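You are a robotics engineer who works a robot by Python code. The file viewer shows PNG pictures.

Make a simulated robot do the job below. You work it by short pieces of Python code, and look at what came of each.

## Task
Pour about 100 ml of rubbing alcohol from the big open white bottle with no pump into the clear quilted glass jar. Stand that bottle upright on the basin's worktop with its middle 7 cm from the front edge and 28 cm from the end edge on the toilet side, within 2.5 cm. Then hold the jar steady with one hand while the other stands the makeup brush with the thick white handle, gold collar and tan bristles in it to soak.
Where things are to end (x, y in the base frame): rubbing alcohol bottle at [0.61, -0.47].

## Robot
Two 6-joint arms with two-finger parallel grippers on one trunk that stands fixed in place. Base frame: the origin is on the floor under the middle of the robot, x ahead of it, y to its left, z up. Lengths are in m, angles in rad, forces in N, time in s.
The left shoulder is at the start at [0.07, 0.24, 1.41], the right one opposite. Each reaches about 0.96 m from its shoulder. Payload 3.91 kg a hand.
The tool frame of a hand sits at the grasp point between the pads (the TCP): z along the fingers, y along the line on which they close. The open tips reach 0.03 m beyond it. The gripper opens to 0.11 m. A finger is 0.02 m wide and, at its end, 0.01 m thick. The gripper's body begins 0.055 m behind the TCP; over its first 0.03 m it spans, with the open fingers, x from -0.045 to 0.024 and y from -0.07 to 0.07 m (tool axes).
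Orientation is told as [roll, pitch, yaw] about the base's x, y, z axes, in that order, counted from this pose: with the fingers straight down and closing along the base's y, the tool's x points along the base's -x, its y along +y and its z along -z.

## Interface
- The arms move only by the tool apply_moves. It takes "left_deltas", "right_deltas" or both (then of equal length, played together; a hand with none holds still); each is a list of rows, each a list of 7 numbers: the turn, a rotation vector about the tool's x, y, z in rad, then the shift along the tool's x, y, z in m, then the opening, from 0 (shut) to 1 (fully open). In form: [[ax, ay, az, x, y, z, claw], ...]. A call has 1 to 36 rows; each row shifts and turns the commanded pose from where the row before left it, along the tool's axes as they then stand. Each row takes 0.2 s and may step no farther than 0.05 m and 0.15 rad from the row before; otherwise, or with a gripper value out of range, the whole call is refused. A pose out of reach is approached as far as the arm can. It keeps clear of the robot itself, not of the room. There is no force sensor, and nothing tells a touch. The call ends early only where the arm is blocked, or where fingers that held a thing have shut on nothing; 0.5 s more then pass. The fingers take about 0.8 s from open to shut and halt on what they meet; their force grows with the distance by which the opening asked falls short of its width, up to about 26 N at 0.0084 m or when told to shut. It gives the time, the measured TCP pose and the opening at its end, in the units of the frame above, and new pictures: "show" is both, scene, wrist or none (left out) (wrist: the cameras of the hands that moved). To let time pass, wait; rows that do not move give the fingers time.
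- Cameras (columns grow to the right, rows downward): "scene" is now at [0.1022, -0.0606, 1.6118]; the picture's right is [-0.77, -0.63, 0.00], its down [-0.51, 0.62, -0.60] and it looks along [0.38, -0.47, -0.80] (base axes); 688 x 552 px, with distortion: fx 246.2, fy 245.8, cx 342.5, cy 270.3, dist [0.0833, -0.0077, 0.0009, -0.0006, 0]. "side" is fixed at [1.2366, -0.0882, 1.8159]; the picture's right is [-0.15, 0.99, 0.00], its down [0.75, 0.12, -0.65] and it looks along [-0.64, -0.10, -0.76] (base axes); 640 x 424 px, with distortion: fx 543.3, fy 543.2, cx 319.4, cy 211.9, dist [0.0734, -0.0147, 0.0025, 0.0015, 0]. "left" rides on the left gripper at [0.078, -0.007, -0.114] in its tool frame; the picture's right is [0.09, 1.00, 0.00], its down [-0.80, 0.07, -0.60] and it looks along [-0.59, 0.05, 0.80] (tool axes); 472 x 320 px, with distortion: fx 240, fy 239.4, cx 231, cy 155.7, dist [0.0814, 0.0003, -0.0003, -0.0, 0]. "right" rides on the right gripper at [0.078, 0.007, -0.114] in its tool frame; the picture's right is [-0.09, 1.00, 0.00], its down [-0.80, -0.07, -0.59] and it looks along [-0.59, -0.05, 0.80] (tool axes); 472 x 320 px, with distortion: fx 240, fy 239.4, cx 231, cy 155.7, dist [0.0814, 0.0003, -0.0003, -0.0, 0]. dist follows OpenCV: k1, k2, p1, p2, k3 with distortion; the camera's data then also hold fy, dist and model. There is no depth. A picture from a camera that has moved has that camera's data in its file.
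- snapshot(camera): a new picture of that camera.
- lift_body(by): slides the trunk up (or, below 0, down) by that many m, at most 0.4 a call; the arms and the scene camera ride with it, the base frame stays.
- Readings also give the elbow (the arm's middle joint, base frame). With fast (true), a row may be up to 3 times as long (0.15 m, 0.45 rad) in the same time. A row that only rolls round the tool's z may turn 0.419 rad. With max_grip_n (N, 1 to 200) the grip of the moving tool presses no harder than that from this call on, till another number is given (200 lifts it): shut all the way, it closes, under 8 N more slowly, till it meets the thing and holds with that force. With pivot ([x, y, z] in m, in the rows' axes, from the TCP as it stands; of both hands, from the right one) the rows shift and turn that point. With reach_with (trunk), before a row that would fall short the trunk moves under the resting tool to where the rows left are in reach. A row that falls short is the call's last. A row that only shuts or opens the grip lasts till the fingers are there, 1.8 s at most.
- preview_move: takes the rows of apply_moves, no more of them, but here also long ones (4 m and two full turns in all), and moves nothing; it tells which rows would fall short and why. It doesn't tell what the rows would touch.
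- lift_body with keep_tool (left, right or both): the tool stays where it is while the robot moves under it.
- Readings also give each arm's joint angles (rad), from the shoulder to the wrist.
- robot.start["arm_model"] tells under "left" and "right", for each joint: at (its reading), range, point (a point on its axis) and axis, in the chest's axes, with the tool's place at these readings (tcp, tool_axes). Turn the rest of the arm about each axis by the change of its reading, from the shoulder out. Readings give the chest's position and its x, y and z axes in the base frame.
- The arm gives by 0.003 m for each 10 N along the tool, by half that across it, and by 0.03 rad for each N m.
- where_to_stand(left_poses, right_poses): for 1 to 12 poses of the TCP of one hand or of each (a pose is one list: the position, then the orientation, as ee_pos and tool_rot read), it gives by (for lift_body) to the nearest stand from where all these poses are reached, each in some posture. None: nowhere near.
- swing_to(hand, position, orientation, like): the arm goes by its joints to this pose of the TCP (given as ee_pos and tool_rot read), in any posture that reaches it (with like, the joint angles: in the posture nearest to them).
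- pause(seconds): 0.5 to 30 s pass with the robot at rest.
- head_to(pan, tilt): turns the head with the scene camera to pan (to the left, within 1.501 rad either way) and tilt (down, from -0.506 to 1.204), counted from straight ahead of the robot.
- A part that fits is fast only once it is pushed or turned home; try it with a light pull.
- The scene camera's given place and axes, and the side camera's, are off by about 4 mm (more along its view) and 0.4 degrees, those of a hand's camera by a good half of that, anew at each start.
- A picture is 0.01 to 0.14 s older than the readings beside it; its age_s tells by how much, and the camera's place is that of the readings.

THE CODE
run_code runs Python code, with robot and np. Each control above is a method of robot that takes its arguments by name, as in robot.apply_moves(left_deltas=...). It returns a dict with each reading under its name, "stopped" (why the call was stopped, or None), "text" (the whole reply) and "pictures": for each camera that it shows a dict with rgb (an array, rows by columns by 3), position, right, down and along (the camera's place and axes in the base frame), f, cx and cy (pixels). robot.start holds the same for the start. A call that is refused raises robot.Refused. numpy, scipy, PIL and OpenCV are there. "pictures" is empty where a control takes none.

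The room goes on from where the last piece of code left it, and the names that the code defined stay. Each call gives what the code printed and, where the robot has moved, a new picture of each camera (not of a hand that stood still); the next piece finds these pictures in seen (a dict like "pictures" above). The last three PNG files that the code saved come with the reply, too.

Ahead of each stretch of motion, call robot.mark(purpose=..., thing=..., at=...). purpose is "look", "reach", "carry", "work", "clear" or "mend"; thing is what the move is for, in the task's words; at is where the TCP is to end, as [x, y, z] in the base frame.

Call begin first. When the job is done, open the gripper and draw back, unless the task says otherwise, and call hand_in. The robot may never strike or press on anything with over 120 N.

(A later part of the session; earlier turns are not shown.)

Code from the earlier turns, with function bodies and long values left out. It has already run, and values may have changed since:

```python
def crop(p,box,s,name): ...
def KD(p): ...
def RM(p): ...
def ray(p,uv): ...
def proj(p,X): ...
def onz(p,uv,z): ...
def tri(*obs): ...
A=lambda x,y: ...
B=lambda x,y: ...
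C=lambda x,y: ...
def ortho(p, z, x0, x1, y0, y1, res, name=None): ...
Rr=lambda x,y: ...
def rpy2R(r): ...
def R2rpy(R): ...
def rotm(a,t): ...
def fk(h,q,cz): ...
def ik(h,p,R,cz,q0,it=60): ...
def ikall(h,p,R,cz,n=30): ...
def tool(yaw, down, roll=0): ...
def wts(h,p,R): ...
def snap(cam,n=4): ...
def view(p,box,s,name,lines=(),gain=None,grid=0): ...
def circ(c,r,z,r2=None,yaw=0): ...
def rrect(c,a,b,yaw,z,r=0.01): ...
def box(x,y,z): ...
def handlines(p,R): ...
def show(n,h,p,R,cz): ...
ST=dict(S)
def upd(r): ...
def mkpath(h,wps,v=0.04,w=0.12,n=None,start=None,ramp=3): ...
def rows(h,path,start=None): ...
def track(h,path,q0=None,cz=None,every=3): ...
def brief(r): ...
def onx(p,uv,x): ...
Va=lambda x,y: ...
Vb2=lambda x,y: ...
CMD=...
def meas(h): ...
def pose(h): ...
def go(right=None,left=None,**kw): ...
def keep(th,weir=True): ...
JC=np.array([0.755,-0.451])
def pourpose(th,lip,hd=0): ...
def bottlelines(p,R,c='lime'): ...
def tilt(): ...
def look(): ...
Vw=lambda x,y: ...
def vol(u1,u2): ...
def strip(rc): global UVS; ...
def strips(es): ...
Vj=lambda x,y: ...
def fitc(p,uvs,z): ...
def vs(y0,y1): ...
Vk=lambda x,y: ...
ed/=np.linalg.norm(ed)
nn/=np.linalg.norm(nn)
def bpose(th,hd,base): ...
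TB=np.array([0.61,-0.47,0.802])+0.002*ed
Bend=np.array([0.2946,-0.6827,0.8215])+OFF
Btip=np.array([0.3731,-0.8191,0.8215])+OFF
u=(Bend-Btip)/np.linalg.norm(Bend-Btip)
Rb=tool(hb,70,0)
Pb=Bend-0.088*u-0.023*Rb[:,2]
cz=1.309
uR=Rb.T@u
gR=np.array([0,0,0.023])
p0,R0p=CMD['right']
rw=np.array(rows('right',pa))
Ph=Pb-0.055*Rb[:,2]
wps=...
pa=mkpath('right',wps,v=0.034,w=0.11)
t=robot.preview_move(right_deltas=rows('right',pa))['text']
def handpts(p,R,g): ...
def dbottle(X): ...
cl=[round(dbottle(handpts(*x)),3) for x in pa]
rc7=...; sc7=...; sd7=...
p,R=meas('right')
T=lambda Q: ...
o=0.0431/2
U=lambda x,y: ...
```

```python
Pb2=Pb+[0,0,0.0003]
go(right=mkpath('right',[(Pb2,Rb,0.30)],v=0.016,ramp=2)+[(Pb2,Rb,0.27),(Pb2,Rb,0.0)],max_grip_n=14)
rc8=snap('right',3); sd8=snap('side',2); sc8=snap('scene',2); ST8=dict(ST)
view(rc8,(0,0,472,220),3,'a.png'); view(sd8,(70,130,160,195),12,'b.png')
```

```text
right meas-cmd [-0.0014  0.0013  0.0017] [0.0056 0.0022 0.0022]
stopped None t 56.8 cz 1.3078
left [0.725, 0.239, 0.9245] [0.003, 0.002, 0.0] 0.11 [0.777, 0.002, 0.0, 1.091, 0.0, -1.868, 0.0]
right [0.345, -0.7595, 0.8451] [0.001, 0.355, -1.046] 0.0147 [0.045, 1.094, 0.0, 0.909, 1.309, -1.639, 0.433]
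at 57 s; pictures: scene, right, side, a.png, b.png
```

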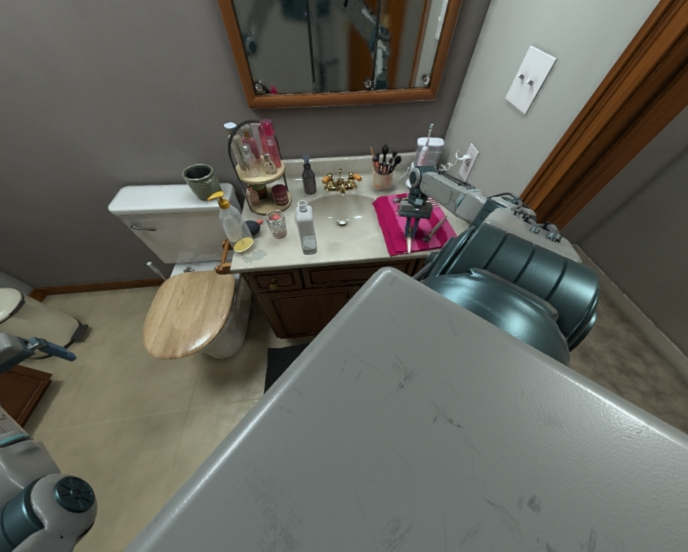

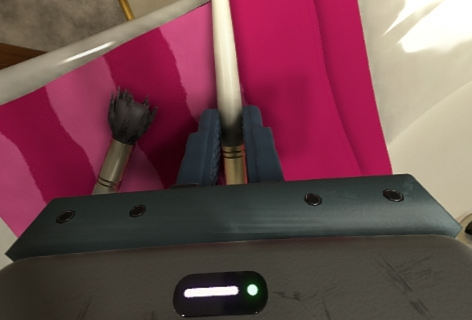

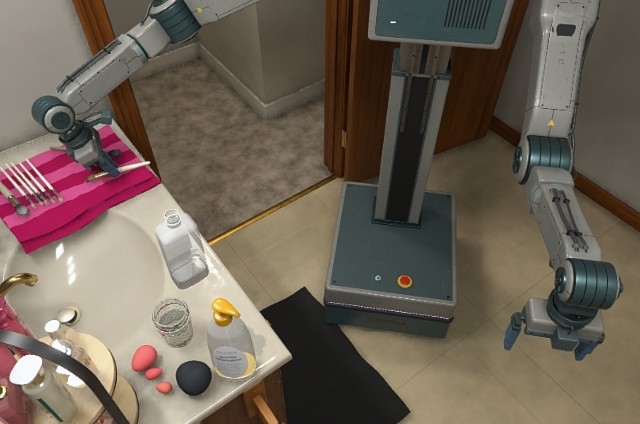

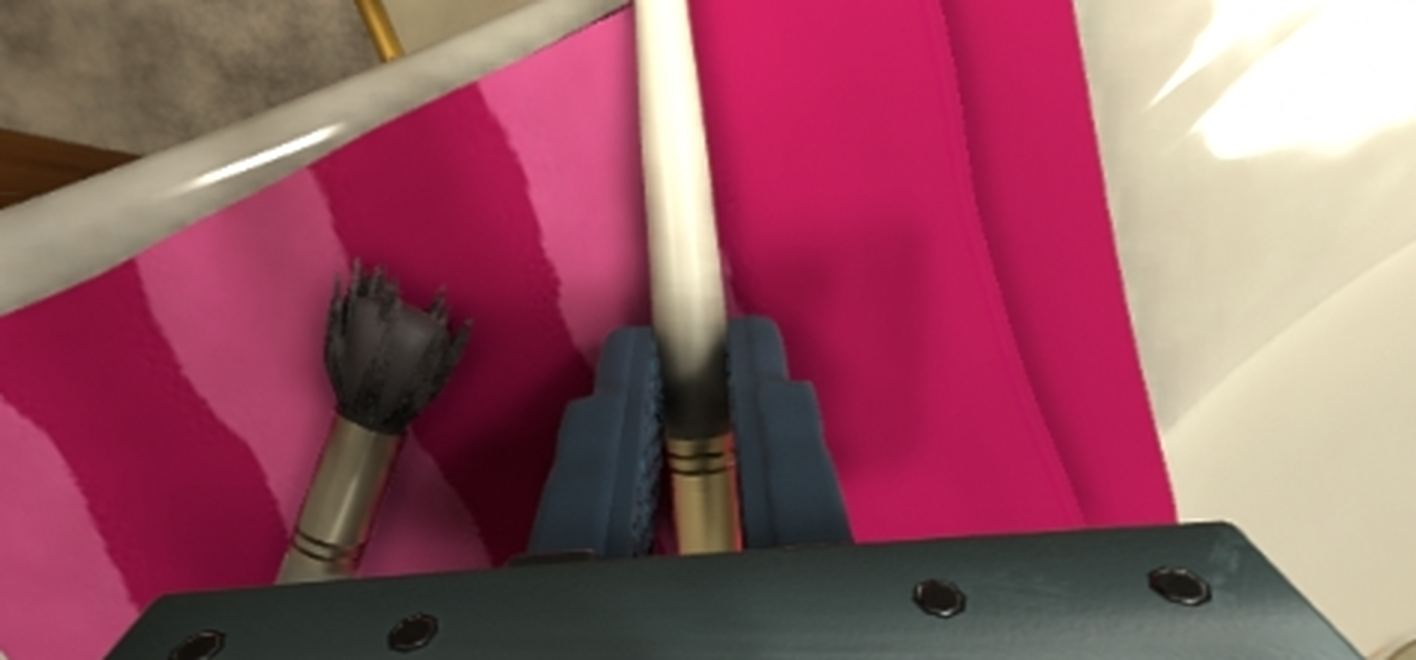

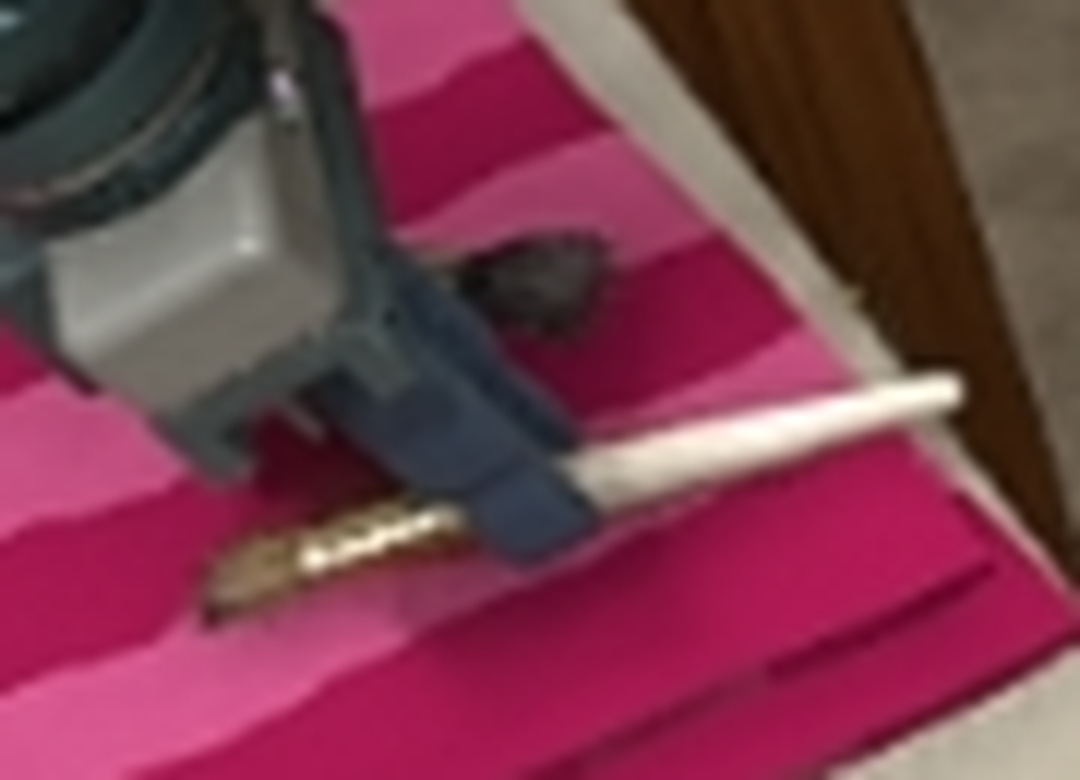

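```python
RH=tool(62,42,0); PH=np.array([0.64,-0.05,0.90])
robot.mark(purpose='carry',thing='makeup brush',at=[float(x) for x in PH])
go(right=mkpath('right',[(Pb2+[0.002,0.002,0.02],Rb,0),(Pb2+[0.012,0.015,0.045],Rb,0)],v=0.015,ramp=2))
rc9=snap('right',2); sd9=snap('side',2)
view(rc9,(0,0,472,220),3,'a.png'); view(sd9,(20,80,220,230),6,'b.png')
uu=RH@uR
def lefthold(uu,hl=-77,dl=18):
    z=tool(hl,dl)[:,2]; x=-uu-z*(-uu@z); x/=np.linalg.norm(x); print('alpha',np.degrees(np.arccos(-uu@z))); return np.c_[x,np.cross(z,x),z]
RL=lefthold(uu); PL=PH+RH@gR+0.063*uu-0.012*RL[:,2]; print(PL,R2rpy(RL))
pr=mkpath('right',[((0.40,-0.65,0.897),tool(112,70,0),0),((0.435,-0.48,0.90),tool(95,66,0),0),((0.50,-0.28,0.90),tool(78,55,0),0),(PH,RH,0)],v=0.04,w=0.11)
pl=mkpath('left',[(PL-0.075*RL[:,2]+0.02*uu,RL,0.4)],n=len(pr))
track('right',pr); track('left',pl); print([round(float(dbottle(handpts(*x))),3) for x in pr])
print(robot.preview_move(right_deltas=rows('right',pr),left_deltas=rows('left',pl))['text'])
```

```text
right meas-cmd [0.0006 0.0018 0.0004] [0.0061 0.0013 0.0049]
stopped None t 58.2 cz 1.3078
left [0.7249, 0.2391, 0.9246] [0.003, 0.002, 0.0] 0.11 [0.777, 0.002, 0.0, 1.091, 0.0, -1.868, 0.0]
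right [0.359, -0.744, 0.8888] [0.002, 0.355, -1.043] 0.0147 [-0.021, 1.178, 0.0, 1.052, 1.422, -1.66, 0.546]
alpha 38.84649018921094
[0.6716 0.0253 0.9179] [-1.2325 -0.3734  0.0993]
0 [ 0.365 -0.734  0.89 ] [-0.    1.16  0.    1.07  1.4  -1.67  0.59] el [ 0.09 -0.62  1.15] wr [ 0.4  -0.79  1.07] e0.0000 dq0.05
3 [ 0.404 -0.636  0.897] [-0.05  1.13  0.    1.36  1.45 -1.62  1.01] el [ 0.08 -0.61  1.13] wr [ 0.43 -0.7   1.08] e0.0000 dq0.15
6 [ 0.427 -0.518  0.9  ] [-0.06  1.03  0.    1.63  1.42 -1.59  1.46] el [ 0.08 -0.59  1.1 ] wr [ 0.44 -0.59  1.08] e0.0000 dq0.15
9 [ 0.456 -0.402  0.9  ] [ 0.03  0.78  0.    1.78  1.28 -1.64  1.82] el [ 0.1  -0.53  1.02] wr [ 0.45 -0.49  1.07] e0.0000 dq0.10
12 [ 0.496 -0.289  0.9  ] [ 0.12  0.48  0.    1.84  1.08 -1.68  2.03] el [ 0.13 -0.43  0.95] wr [ 0.48 -0.39  1.06] e0.0000 dq0.10
15 [ 0.549 -0.183  0.9  ] [ 0.2   0.17  0.    1.79  0.83 -1.66  2.11] el [ 0.17 -0.31  0.92] wr [ 0.51 -0.3   1.04] e0.0000 dq0.10
18 [ 0.615 -0.082  0.9  ] [ 0.3  -0.09  0.    1.63  0.62 -1.52  2.13] el [ 0.21 -0.21  0.92] wr [ 0.56 -0.21  1.03] e0.0000 dq0.08
20 [ 0.64 -0.05  0.9 ] [ 0.34 -0.15  0.    1.54  0.57 -1.45  2.14] el [ 0.23 -0.18  0.93] wr [ 0.57 -0.17  1.03] e0.0000 dq0.03
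0 [0.724 0.237 0.925] [ 0.78  0.    0.    1.08  0.02 -1.86  0.  ] el [0.37 0.24 1.03] wr [0.72 0.24 1.12] e0.0001 dq0.02
3 [0.715 0.219 0.929] [ 0.73  0.03  0.    1.18  0.22 -1.84  0.03] el [0.36 0.25 1.02] wr [0.7  0.25 1.12] e0.0000 dq0.07
6 [0.706 0.199 0.933] [ 0.67  0.05  0.    1.26  0.44 -1.8   0.05] el [0.34 0.26 1.  ] wr [0.69 0.27 1.11] e0.0000 dq0.07
9 [0.696 0.178 0.937] [ 0.62  0.08  0.    1.31  0.65 -1.73  0.06] el [0.32 0.27 0.99] wr [0.67 0.28 1.09] e0.0000 dq0.07
12 [0.686 0.158 0.941] [ 0.56  0.1   0.    1.34  0.85 -1.64  0.05] el [0.31 0.28 0.97] wr [0.65 0.29 1.07] e0.0000 dq0.07
15 [0.677 0.138 0.945] [ 0.51  0.1   0.    1.35  1.05 -1.55 -0.  ] el [0.29 0.28 0.96] wr [0.64 0.29 1.05] e0.0000 dq0.06
18 [0.667 0.117 0.949] [ 0.47  0.1   0.    1.34  1.24 -1.47 -0.09] el [0.27 0.28 0.95] wr [0.63 0.29 1.02] e0.0000 dq0.06
20 [0.664 0.11  0.95 ] [ 0.45  0.09  0.    1.33  1.3  -1.45 -0.12] el [0.27 0.28 0.95] wr [0.62 0.29 1.01] e0.0001 dq0.02
[0.276, 0.251, 0.215, 0.181, 0.149, 0.12, 0.096, 0.078, 0.067, 0.059, 0.057, 0.062, 0.065, 0.074, 0.086, 0.098, 0.113, 0.135, 0.16, 0.178, 0.187]
every row is in reach
at 58 s; pictures: scene, right, side, a.png, b.png
```

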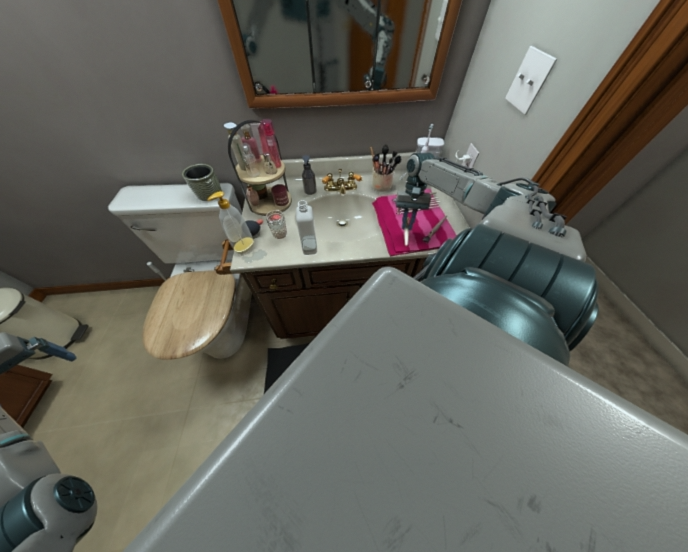

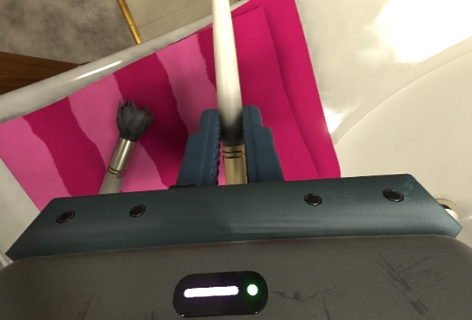

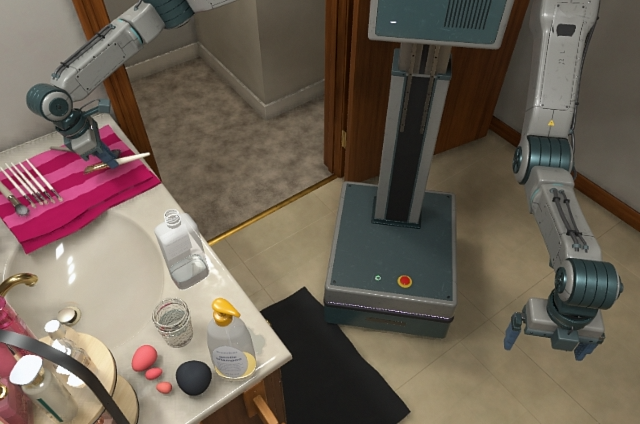

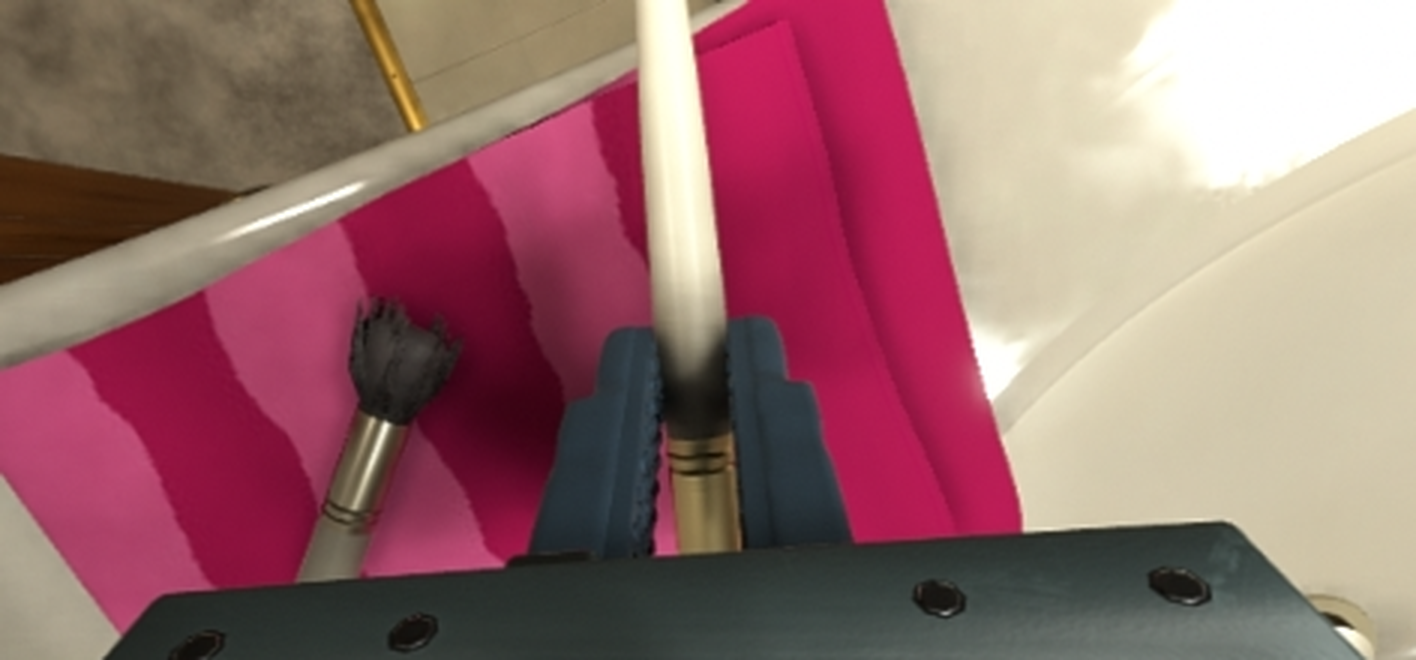

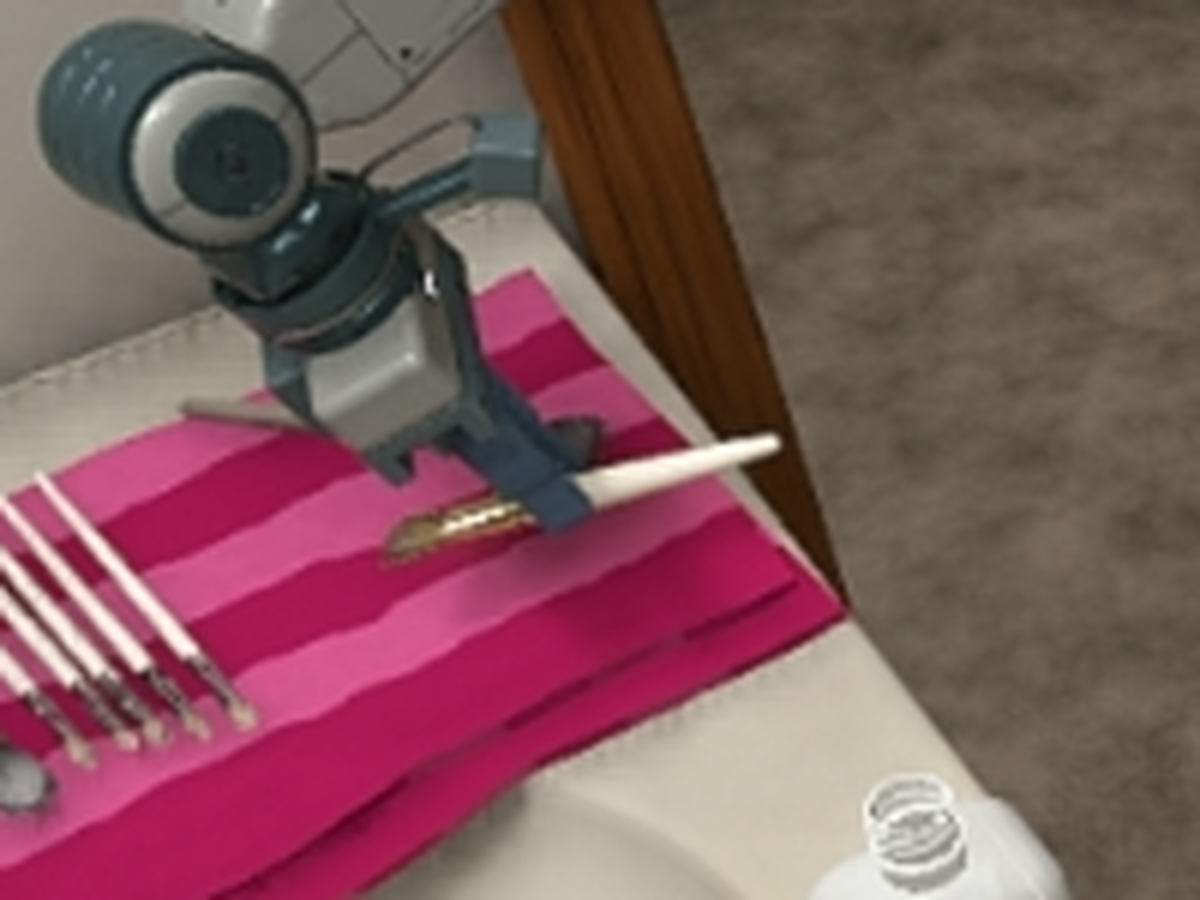

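```python
go(right=pr,left=pl)
rcA=snap('right',2); lcA=snap('left',3); sdA=snap('side',2); scA=snap('scene',2); STA=dict(ST)
p,R=meas('right'); gp=p+R@gR; uu=R@uR
L=[(np.array([gp+0.088*uu,gp-0.069*uu]),'lime'),(np.array([gp+0.063*uu]),'cyan')]
def fingers(h,c='yellow'):
    p,R=meas(h); o=ST[h+'_opening']/2; T=lambda Q:np.array(Q)@R.T+p
    return [(T(box((-.01,.01),(s*o,s*(o+.01)),(.03,.003))),c) for s in (1,-1)]
LA=view(lcA,(0,0,472,220),3,'a.png',L+fingers('left')+fingers('right','red')); SA=view(sdA,(330,180,500,310),7,'b.png',L+fingers('left')+fingers('right','red')); CA_=view(scA,(90,240,220,360),8,'c.png',L+fingers('left')+fingers('right','red'))
```

```text
right meas-cmd [-0.0003 -0.0003  0.0018] [ 0.0035 -0.0003 -0.    ]
left meas-cmd [-0.0011  0.0009  0.0006] [-0.0051 -0.0001 -0.0043]
stopped None t 63.7 cz 1.3089
left [0.6627, 0.1113, 0.9511] [-1.238, -0.373, 0.097] 0.0438 [0.447, 0.094, 0.0, 1.351, 1.307, -1.45, -0.117]
right [0.6397, -0.0503, 0.9018] [-0.002, 0.841, -2.061] 0.0147 [0.335, -0.15, 0.0, 1.562, 0.576, -1.452, 2.142]
at 64 s; pictures: scene, right, left, side, a.png, b.png, c.png
```

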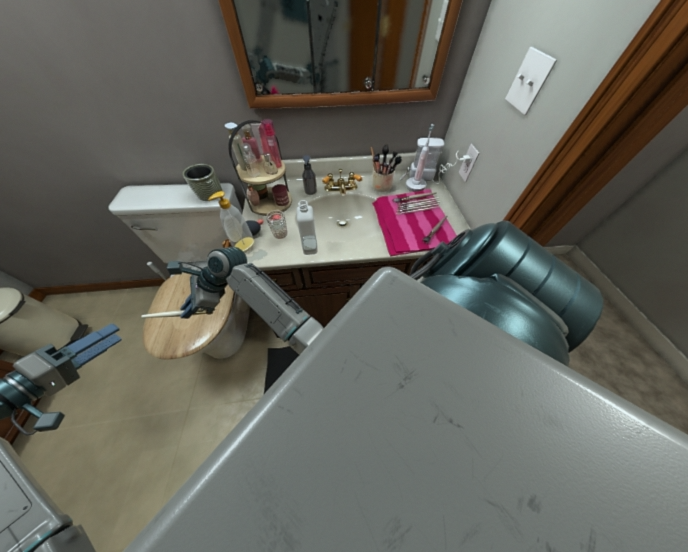

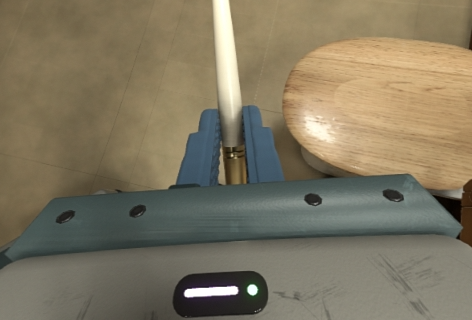

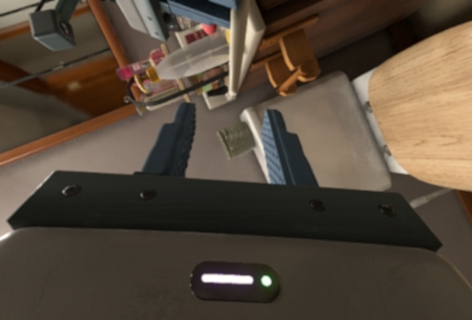

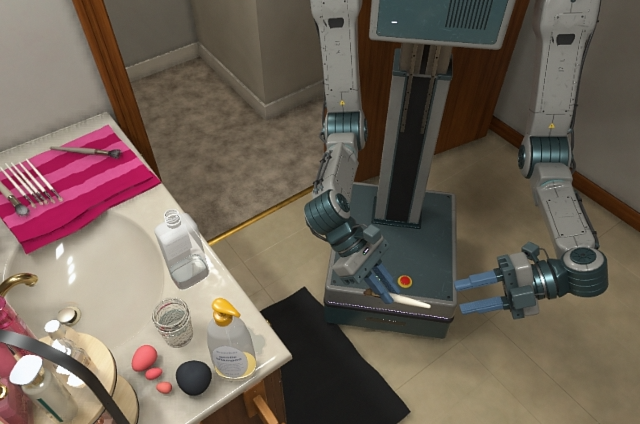

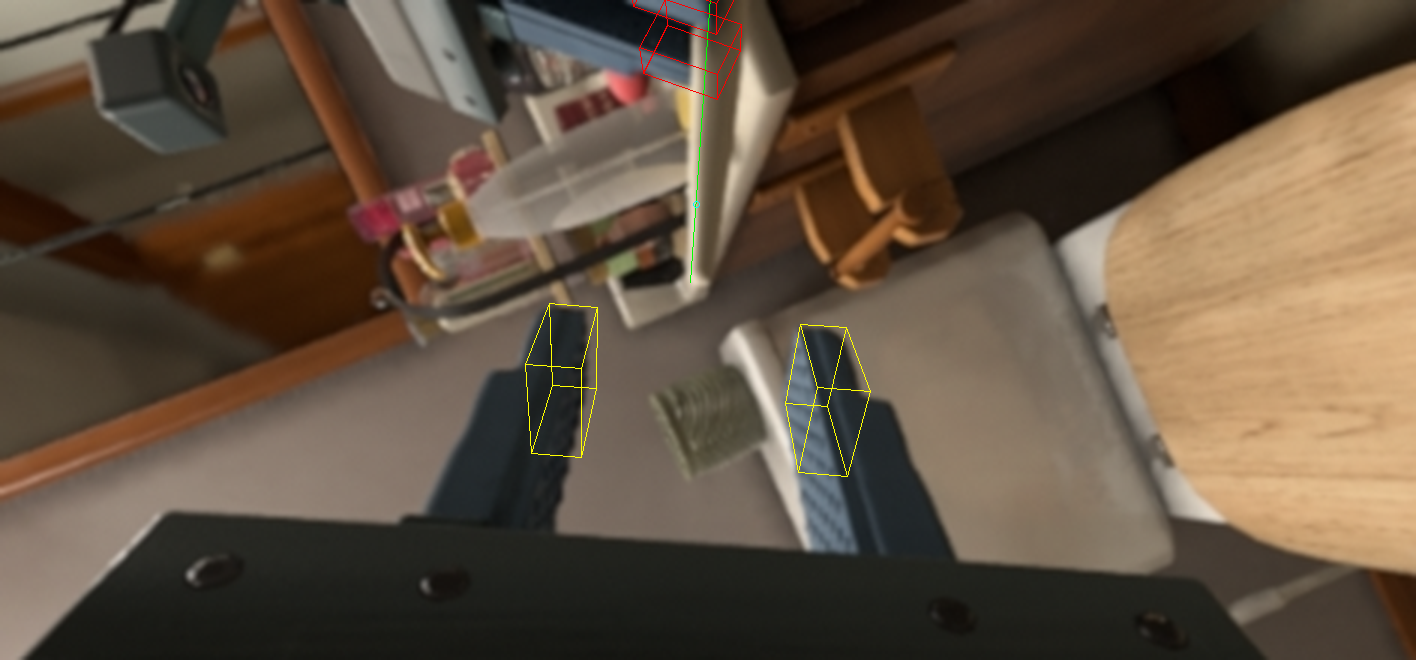

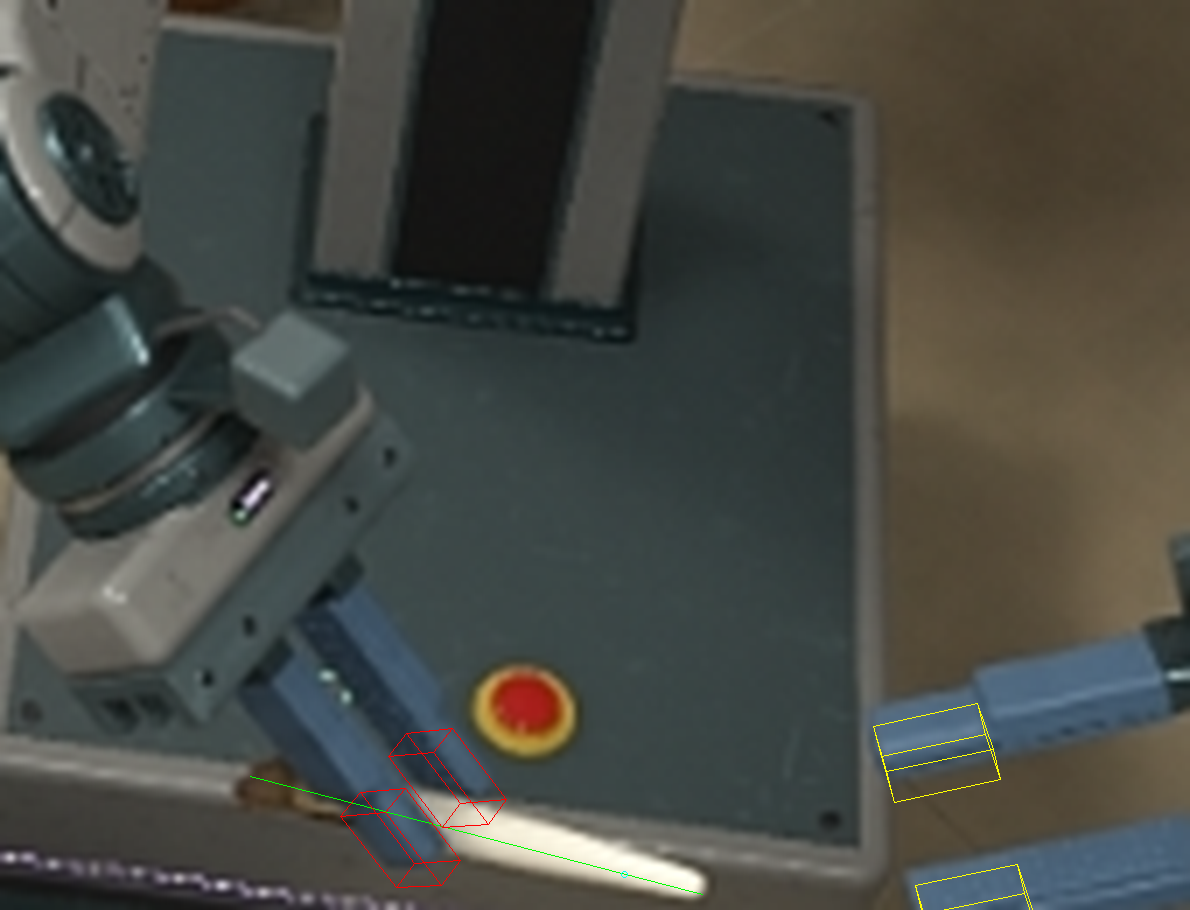

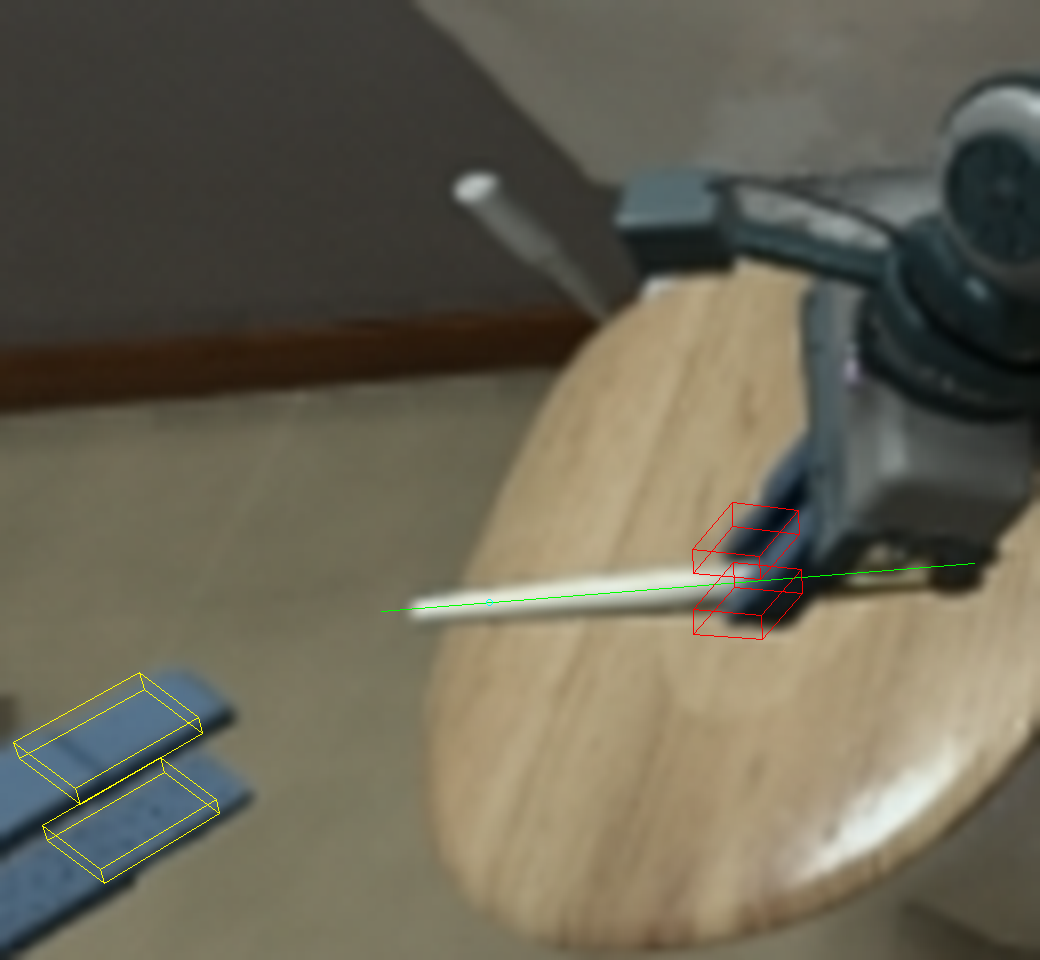

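```python
PL2=PL+0.0015*RL[:,1]+[0,0,0.001]
robot.mark(purpose='reach',thing='makeup brush',at=[float(x) for x in PL2])
pl=mkpath('left',[(PL2,RL,0.30)],v=0.02,ramp=2)+[(PL2,RL,0.27),(PL2,RL,0.0)]
print(robot.preview_move(left_deltas=rows('left',pl))['text'])
go(left=pl,max_grip_n=14)
rcB=snap('right',2); lcB=snap('left',3); sdB=snap('side',2); scB=snap('scene',2); STB=dict(ST)
view(lcB,(0,0,472,220),3,'a.png',L); SB=view(sdB,(330,220,520,340),6,'b.png'); view(scB,(90,260,220,370),8,'c.png')
```

```text
every row is in reach
left meas-cmd [-0.0007  0.0025  0.001 ] [ 0.0073 -0.0029  0.0005]
stopped None t 67.3 cz 1.3089
left [0.6713, 0.0284, 0.9186] [-1.225, -0.377, 0.097] 0.0103 [0.457, -0.066, 0.0, 1.248, 1.155, -1.381, -0.192]
right [0.6388, -0.05, 0.902] [0.002, 0.841, -2.056] 0.0148 [0.335, -0.15, 0.0, 1.566, 0.576, -1.454, 2.14]
at 67 s; pictures: scene, left, side, a.png, b.png, c.png
```

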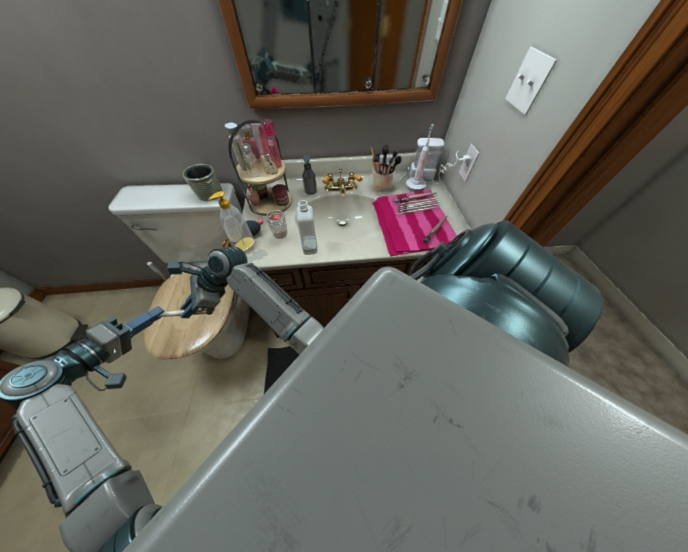

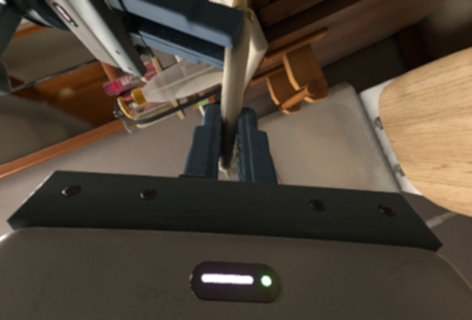

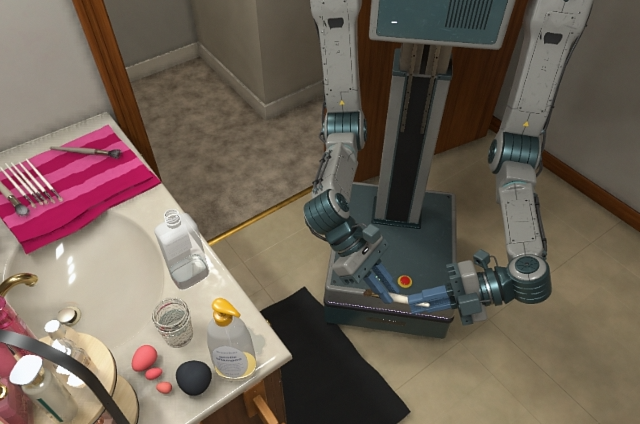

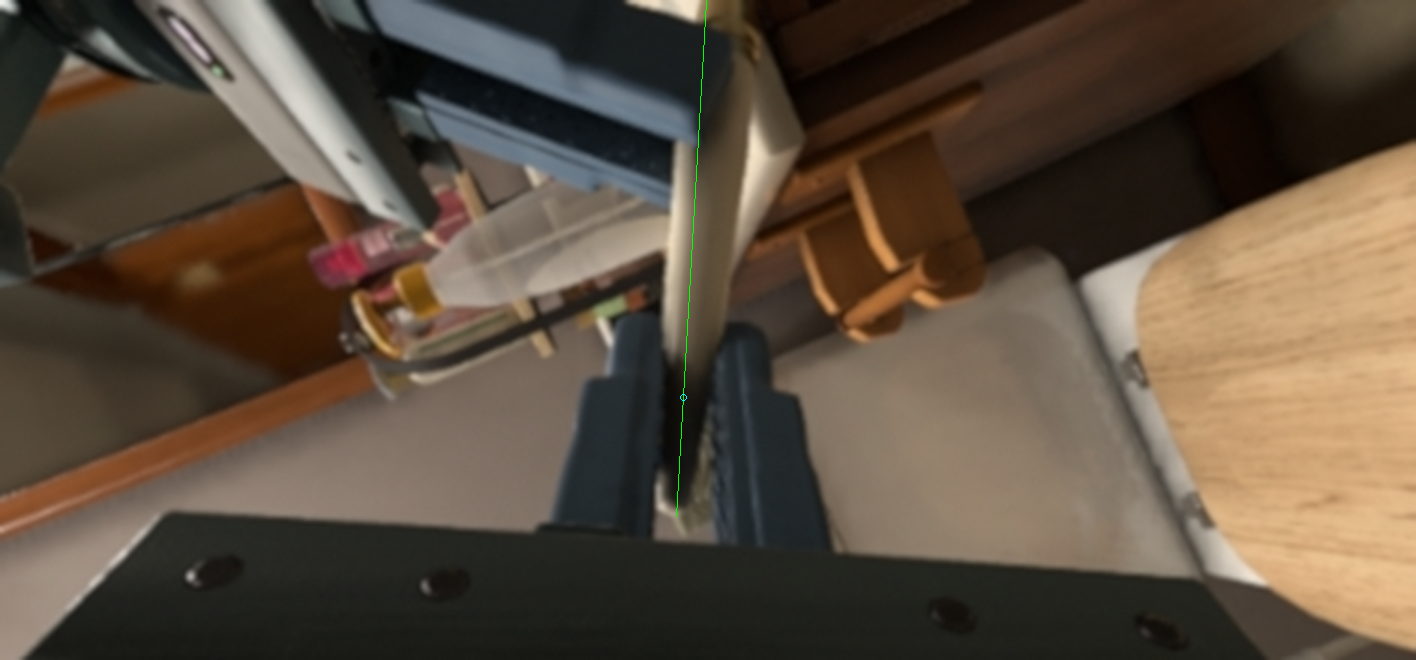

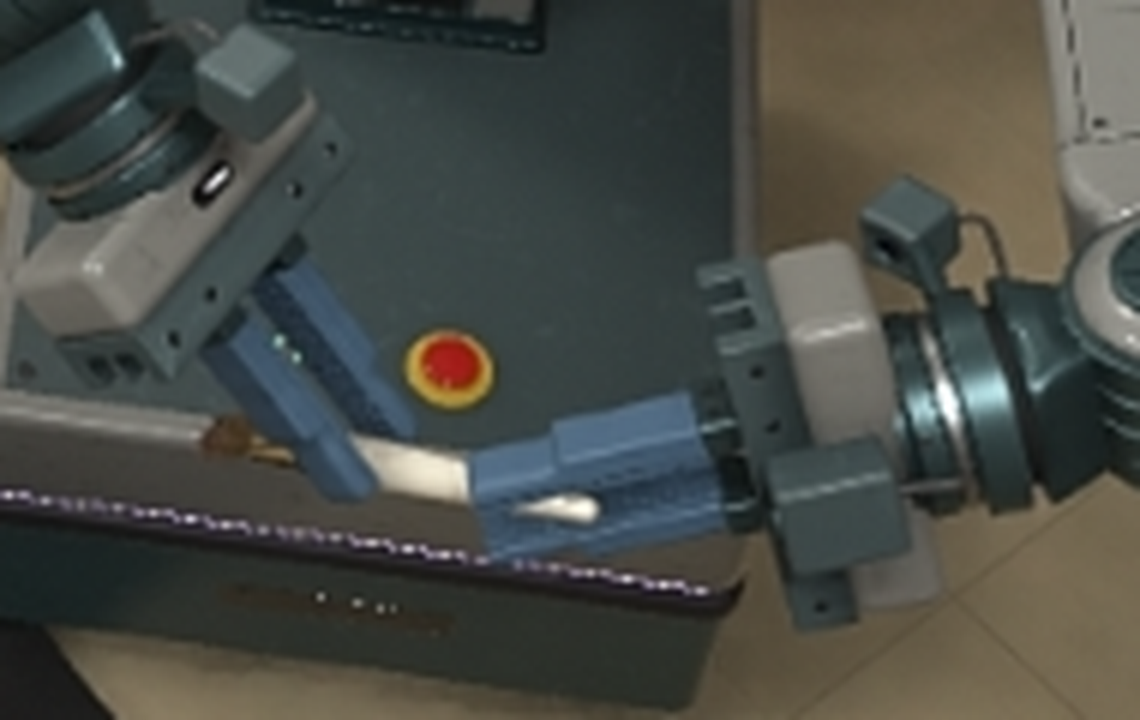

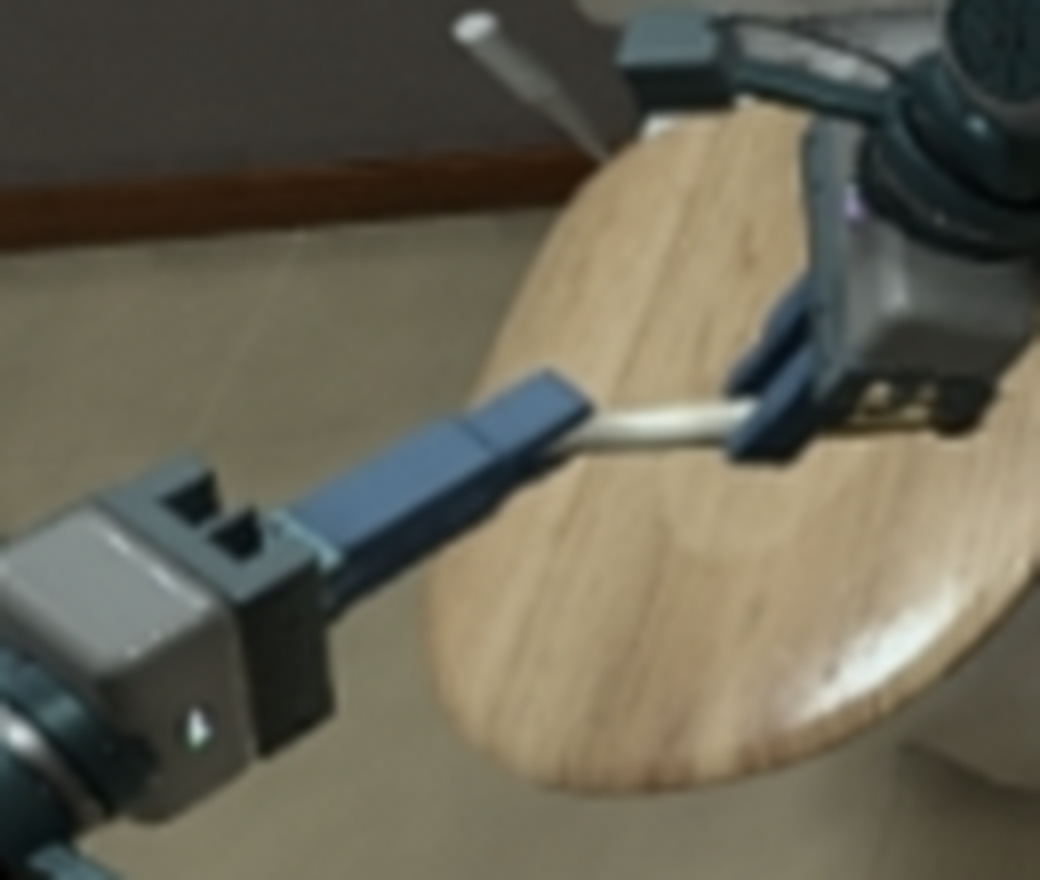

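```python
p,R=meas('right'); gp=p+R@gR; uu=R@uR; pl_,Rl_=meas('left')
uL=Rl_.T@uu; uL[1]=0; uL/=np.linalg.norm(uL); tipL=Rl_.T@(gp-0.069*uu-pl_); endL=Rl_.T@(gp+0.088*uu-pl_); print(uL,tipL,endL)
al=np.degrees(np.arccos(-uL[2])); print(al)
RJ=tool(-45,33,180); PJ=np.array([JC[0],JC[1],0.856])-0.012*RJ[:,2]
def dpump(X):
    d=X-np.array([0.803,-0.321,0.802]); return np.hypot(np.maximum(np.hypot(d[:,0],np.maximum(abs(d[:,1])-0.014,0))-0.028,0),np.maximum(d[:,2]-0.24,0)).min()
def djar(X):
    d=X-np.array([JC[0],JC[1],0.802]); return np.hypot(np.maximum(np.hypot(d[:,0],d[:,1])-0.035,0),np.maximum(d[:,2]-0.095,0)).min()
from scipy.spatial import cKDTree
pre=PJ-0.075*nn+[0,0,0.012]
pr=mkpath('right',[(PH-0.04*RH[:,2],RH,0.5),((0.615,-0.19,0.915),tool(12,42,-85),0.75),(PJ-0.16*nn+[0,0,0.025],tool(-35,35,-165),0.82),(pre,RJ,0.82)],v=0.036,w=0.125)
RW=tool(-80,90-al,180); PW=np.array([0.70,0.13,1.03])
pl=[(PL2,RL,0.0)]*3+mkpath('left',[(PW,RW,0.0)],n=len(pr)-3)
print(len(pr)); qr=track('right',pr); ql=track('left',pl,every=6)
print([(round(float(dbottle(handpts(*x))),3),round(float(dpump(handpts(*x))),3),round(float(handpts(*x)[:,2].min()),3)) for x in pr[::2]+[(PJ,RJ,0.82)]])
br=lambda p,R:np.linspace(tipL,endL,30)@R.T+p
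print([round(float(cKDTree(handpts(*a)).query(np.vstack([handpts(*b),br(*b[:2])]))[0].min()),3) for a,b in zip(pr,pl)])
rw=np.array(rows('right',pr)); print(np.linalg.norm(rw[:,:3],axis=1).max(),np.linalg.norm(rw[:,3:6],axis=1).max())
print(robot.preview_move(right_deltas=rows('right',pr),left_deltas=rows('left',pl))['text'])
JM=np.array([0.69,-0.02,0.86]); RMt=tool(40,33,180); PM=JM-0.012*RMt[:,2]
show('meetR','right',PM,RMt,cz)
for dz in (0,0.11):
    pp=JM+[0,0,-0.047+dz]-RW@tipL; show('meetL','left',pp,RW,cz); print(pp,cKDTree(handpts(PM,RMt,0.6)).query(handpts(pp,RW,0.4))[0].min())
```

```text
[-0.625   0.     -0.7806] [ 0.0832 -0.0035  0.1171] [-0.0149 -0.0028 -0.0054]
38.68546290766252
23
0 [ 0.635 -0.058  0.91 ] [ 0.34 -0.14  0.    1.58  0.59 -1.47  2.15] el [ 0.22 -0.19  0.93] wr [ 0.57 -0.18  1.04] e0.0000 dq0.02
3 [ 0.621 -0.106  0.926] [ 0.3  -0.05  0.    1.7   0.62 -1.51  2.13] el [ 0.21 -0.22  0.92] wr [ 0.55 -0.22  1.06] e0.0000 dq0.04
6 [ 0.617 -0.143  0.922] [ 0.23 -0.04  0.    1.8   0.43 -1.41  1.87] el [ 0.18 -0.23  0.92] wr [ 0.52 -0.23  1.06] e0.0000 dq0.10
9 [ 0.615 -0.178  0.917] [ 0.15 -0.06  0.    1.87  0.18 -1.24  1.53] el [ 0.15 -0.21  0.91] wr [ 0.48 -0.22  1.05] e0.0000 dq0.12
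12 [ 0.616 -0.221  0.91 ] [ 0.1  -0.07  0.    1.88 -0.06 -1.11  1.24] el [ 0.13 -0.21  0.9 ] wr [ 0.47 -0.22  1.03] e0.0000 dq0.08
15 [ 0.621 -0.267  0.901] [ 0.11 -0.05  0.    1.83 -0.31 -1.06  1.06] el [ 0.13 -0.22  0.9 ] wr [ 0.48 -0.22  1.02] e0.0000 dq0.08
18 [ 0.631 -0.32   0.89 ] [ 0.15 -0.01  0.    1.73 -0.53 -1.08  0.95] el [ 0.15 -0.24  0.91] wr [ 0.5  -0.24  1.  ] e0.0000 dq0.06
21 [ 0.684 -0.383  0.876] [ 0.31  0.07  0.    1.47 -0.64 -1.07  0.91] el [ 0.21 -0.27  0.93] wr [ 0.57 -0.27  0.98] e0.0000 dq0.10
22 [ 0.694 -0.391  0.875] [ 0.34  0.08  0.    1.42 -0.66 -1.06  0.91] el [ 0.22 -0.27  0.93] wr [ 0.58 -0.28  0.98] e0.0000 dq0.05
0 [0.672 0.026 0.918] [ 0.47 -0.07  0.    1.22  1.16 -1.37 -0.2 ] el [0.27 0.21 0.95] wr [0.63 0.2  0.98] e0.0001 dq0.02
6 [0.677 0.043 0.936] [ 0.52 -0.04  0.    1.24  1.1  -1.48 -0.33] el [0.29 0.22 0.96] wr [0.65 0.22 1.01] e0.0000 dq0.04
12 [0.686 0.078 0.974] [ 0.61 -0.01  0.    1.28  0.97 -1.67 -0.61] el [0.32 0.24 0.99] wr [0.67 0.23 1.08] e0.0000 dq0.05
18 [0.695 0.113 1.011] [ 0.69  0.01  0.    1.33  0.8  -1.82 -0.93] el [0.35 0.24 1.01] wr [0.68 0.24 1.15] e0.0000 dq0.06
22 [0.7  0.13 1.03] [ 0.73  0.01  0.    1.37  0.71 -1.87 -1.11] el [0.36 0.25 1.02] wr [0.68 0.25 1.18] e0.0000 dq0.02
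[(0.18, 0.187, 0.882), (0.156, 0.178, 0.898), (0.152, 0.171, 0.888), (0.168, 0.169, 0.874), (0.184, 0.157, 0.862), (0.187, 0.144, 0.855), (0.166, 0.131, 0.849), (0.141, 0.116, 0.847), (0.097, 0.099, 0.848), (0.055, 0.083, 0.85), (0.025, 0.052, 0.846), (0.029, 0.033, 0.839), (0.029, 0.027, 0.827)]
[0.009, 0.034, 0.04, 0.042, 0.044, 0.053, 0.063, 0.083, 0.108, 0.138, 0.17, 0.196, 0.199, 0.206, 0.218, 0.236, 0.258, 0.283, 0.311, 0.323, 0.327, 0.331, 0.335]
0.1614185317835977 0.03486400831465716
every row is in reach
meetR 1.309 [([0.29, -0.24, 0.0, 1.44, -2.69, 0.97, 2.31], [0.2, -0.14, 0.93]), ([0.29, -0.24, 0.0, 1.44, 0.45, -0.97, -0.83], [0.2, -0.14, 0.93])]
meetL 1.309 [([0.65, -0.25, 0.0, 1.25, 0.44, -1.68, -1.16], [0.33, 0.14, 1.01])]
[ 0.692  -0.0113  0.9564] 0.0036340240742895004
meetL 1.309 [([0.76, -0.27, 0.0, 1.37, -2.68, 1.87, 2.11], [0.36, 0.13, 1.04]), ([0.76, -0.27, 0.0, 1.37, 0.46, -1.87, -1.03], [0.36, 0.13, 1.04])]
[ 0.692  -0.0113  1.0664] 0.0894434467443526
at 67 s; pictures: scene, side
```

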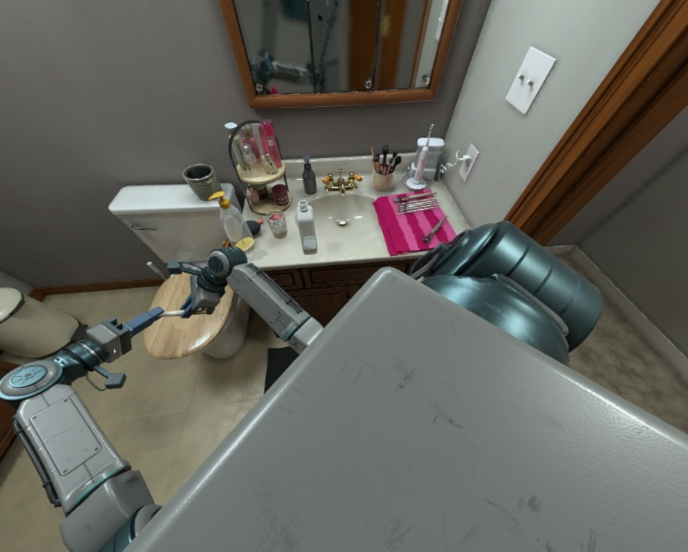

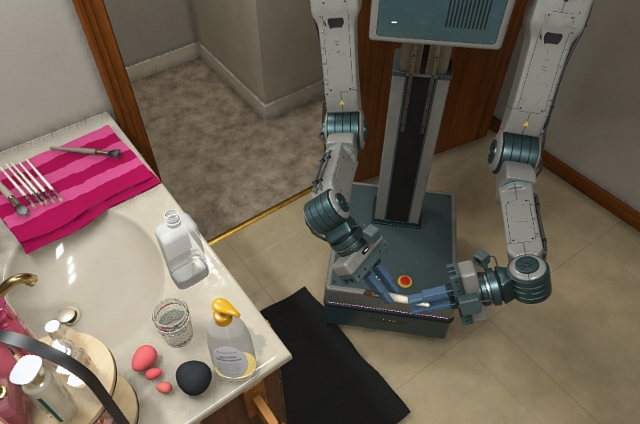

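```python
for hr,hl in [(50,-90),(55,-95),(60,-100)]:
    RMt=tool(hr,33,180); PM=JM-0.012*RMt[:,2]; Rin=tool(hl,90-al-12,180); hv=np.array([np.cos(np.radians(hl)),np.sin(np.radians(hl)),0])
    pp=JM+0.008*hv+[0,0,-0.047]-Rin@tipL
    print(hr,hl,cKDTree(handpts(PM,RMt,0.6)).query(handpts(pp,Rin,0.4))[0].min(),ik('right',PM,RMt,cz,[0.29,-0.24,0,1.44,0.45,-0.97,-0.83]),ik('left',pp,Rin,cz,ql),ik('left',JM+[0,0,0.06]-tool(hl,90-al-6,180)@tipL,tool(hl,90-al-6,180),cz,ql))
pr=mkpath('right',[(PH-0.04*RH[:,2],RH,0.5),((0.615,-0.19,0.915),tool(12,42,-85),0.75),(PJ-0.16*nn+[0,0,0.025],tool(-35,35,-165),0.82),(pre,RJ,0.82)],v=0.036,w=0.105)
RW=tool(-92,90-al-6,180); PW=np.array([0.70,0.14,1.04])
robot.mark(purpose='clear',thing='makeup brush',at=[float(x) for x in PH])
go(right=[(PH,RH,0.42)])
pr=mkpath('right',[(PH-0.04*RH[:,2],RH,0.5),((0.615,-0.19,0.915),tool(12,42,-85),0.75),(PJ-0.16*nn+[0,0,0.025],tool(-35,35,-165),0.82),(pre,RJ,0.82)],v=0.036,w=0.105)
pl=[(PL2,RL,0.0)]*3+mkpath('left',[(PW,RW,0.0)],n=len(pr)-3)
t=robot.preview_move(right_deltas=rows('right',pr),left_deltas=rows('left',pl))['text']; print(t)
if 'every row' in t and ST['left_opening']>0.008:
    robot.mark(purpose='reach',thing='glass jar',at=[float(x) for x in PJ])
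    go(right=pr,left=pl)
    rcC=snap('right',3); lcC=snap('left',3); sdC=snap('side',2); scC=snap('scene',2); STC=dict(ST)
    L=[(circ(JC,r,z),c) for r,z,c in [(0.031,0.896,'cyan'),(0.029,0.854,'yellow'),(0.026,0.802,'cyan')]]+[(br(*meas('left')),'lime')]
    view(rcC,(0,0,472,220),3,'a.png',L[:3]); view(sdC,(440,200,640,360),6,'b.png',L[3:]); view(lcC,(0,0,472,220),3,'c.png',L[3:])
```

```text
50 -90 0.015117423460002041 (array([ 0.3375, -0.1828,  0.    ,  1.3796,  0.6117, -1.0768, -0.987 ]), np.float64(4.062548447240727e-05)) (array([ 0.6766, -0.1425,  0.    ,  1.1304,  0.7747, -1.6747, -1.3457]), np.float64(5.5582039891073e-06)) (array([ 0.7883, -0.1943,  0.    ,  1.2823,  0.6724, -1.8806, -1.1619]), np.float64(1.304224110205237e-06))
55 -95 0.019836298190946552 (array([ 0.3669, -0.1602,  0.    ,  1.3418,  0.68  , -1.1321, -1.0595]), np.float64(5.828586346366951e-07)) (array([ 0.7215, -0.1383,  0.    ,  1.051 ,  0.7912, -1.7137, -1.4217]), np.float64(1.0352762222609376e-05)) (array([ 0.8221, -0.1883,  0.    ,  1.2178,  0.6981, -1.9108, -1.2339]), np.float64(1.932525406231089e-06))
60 -100 0.024788375195810838 (array([ 0.3986, -0.1404,  0.    ,  1.2987,  0.7404, -1.1885, -1.1302]), np.float64(2.292077713308842e-06)) (array([ 0.7693, -0.1364,  0.    ,  0.9645,  0.7997, -1.7501, -1.501 ]), np.float64(2.1464912305457724e-05)) (array([ 0.8575, -0.1846,  0.    ,  1.1493,  0.7165, -1.9408, -1.3088]), np.float64(3.219260020059838e-06))
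right meas-cmd [-0.0005 -0.0006  0.0006] [ 0.0029 -0.0015  0.0035]
stopped None t 68.3 cz 1.3089
left [0.671, 0.0283, 0.919] [-1.235, -0.378, 0.097] 0.0098 [0.457, -0.066, 0.0, 1.248, 1.162, -1.379, -0.194]
right [0.6395, -0.0506, 0.9006] [0.0, 0.841, -2.056] 0.0455 [0.337, -0.15, 0.0, 1.562, 0.576, -1.452, 2.138]
every row is in reach
right meas-cmd [ 0.0008 -0.0008  0.0032] [0.0072 0.0025 0.0014]
left meas-cmd [-0.0018  0.0014  0.001 ] [-0.002   0.0036 -0.0008]
stopped None t 74.5 cz 1.3089
left [0.6982, 0.1414, 1.041] [-0.005, -0.782, -1.603] 0.0098 [0.777, 0.066, 0.0, 1.269, 0.908, -1.943, -1.26]
right [0.6952, -0.3921, 0.8777] [0.006, -0.988, -0.789] 0.0906 [0.332, 0.084, 0.0, 1.447, -0.644, -1.077, 0.892]
at 75 s; pictures: scene, right, left, side, a.png, b.png, c.png
```

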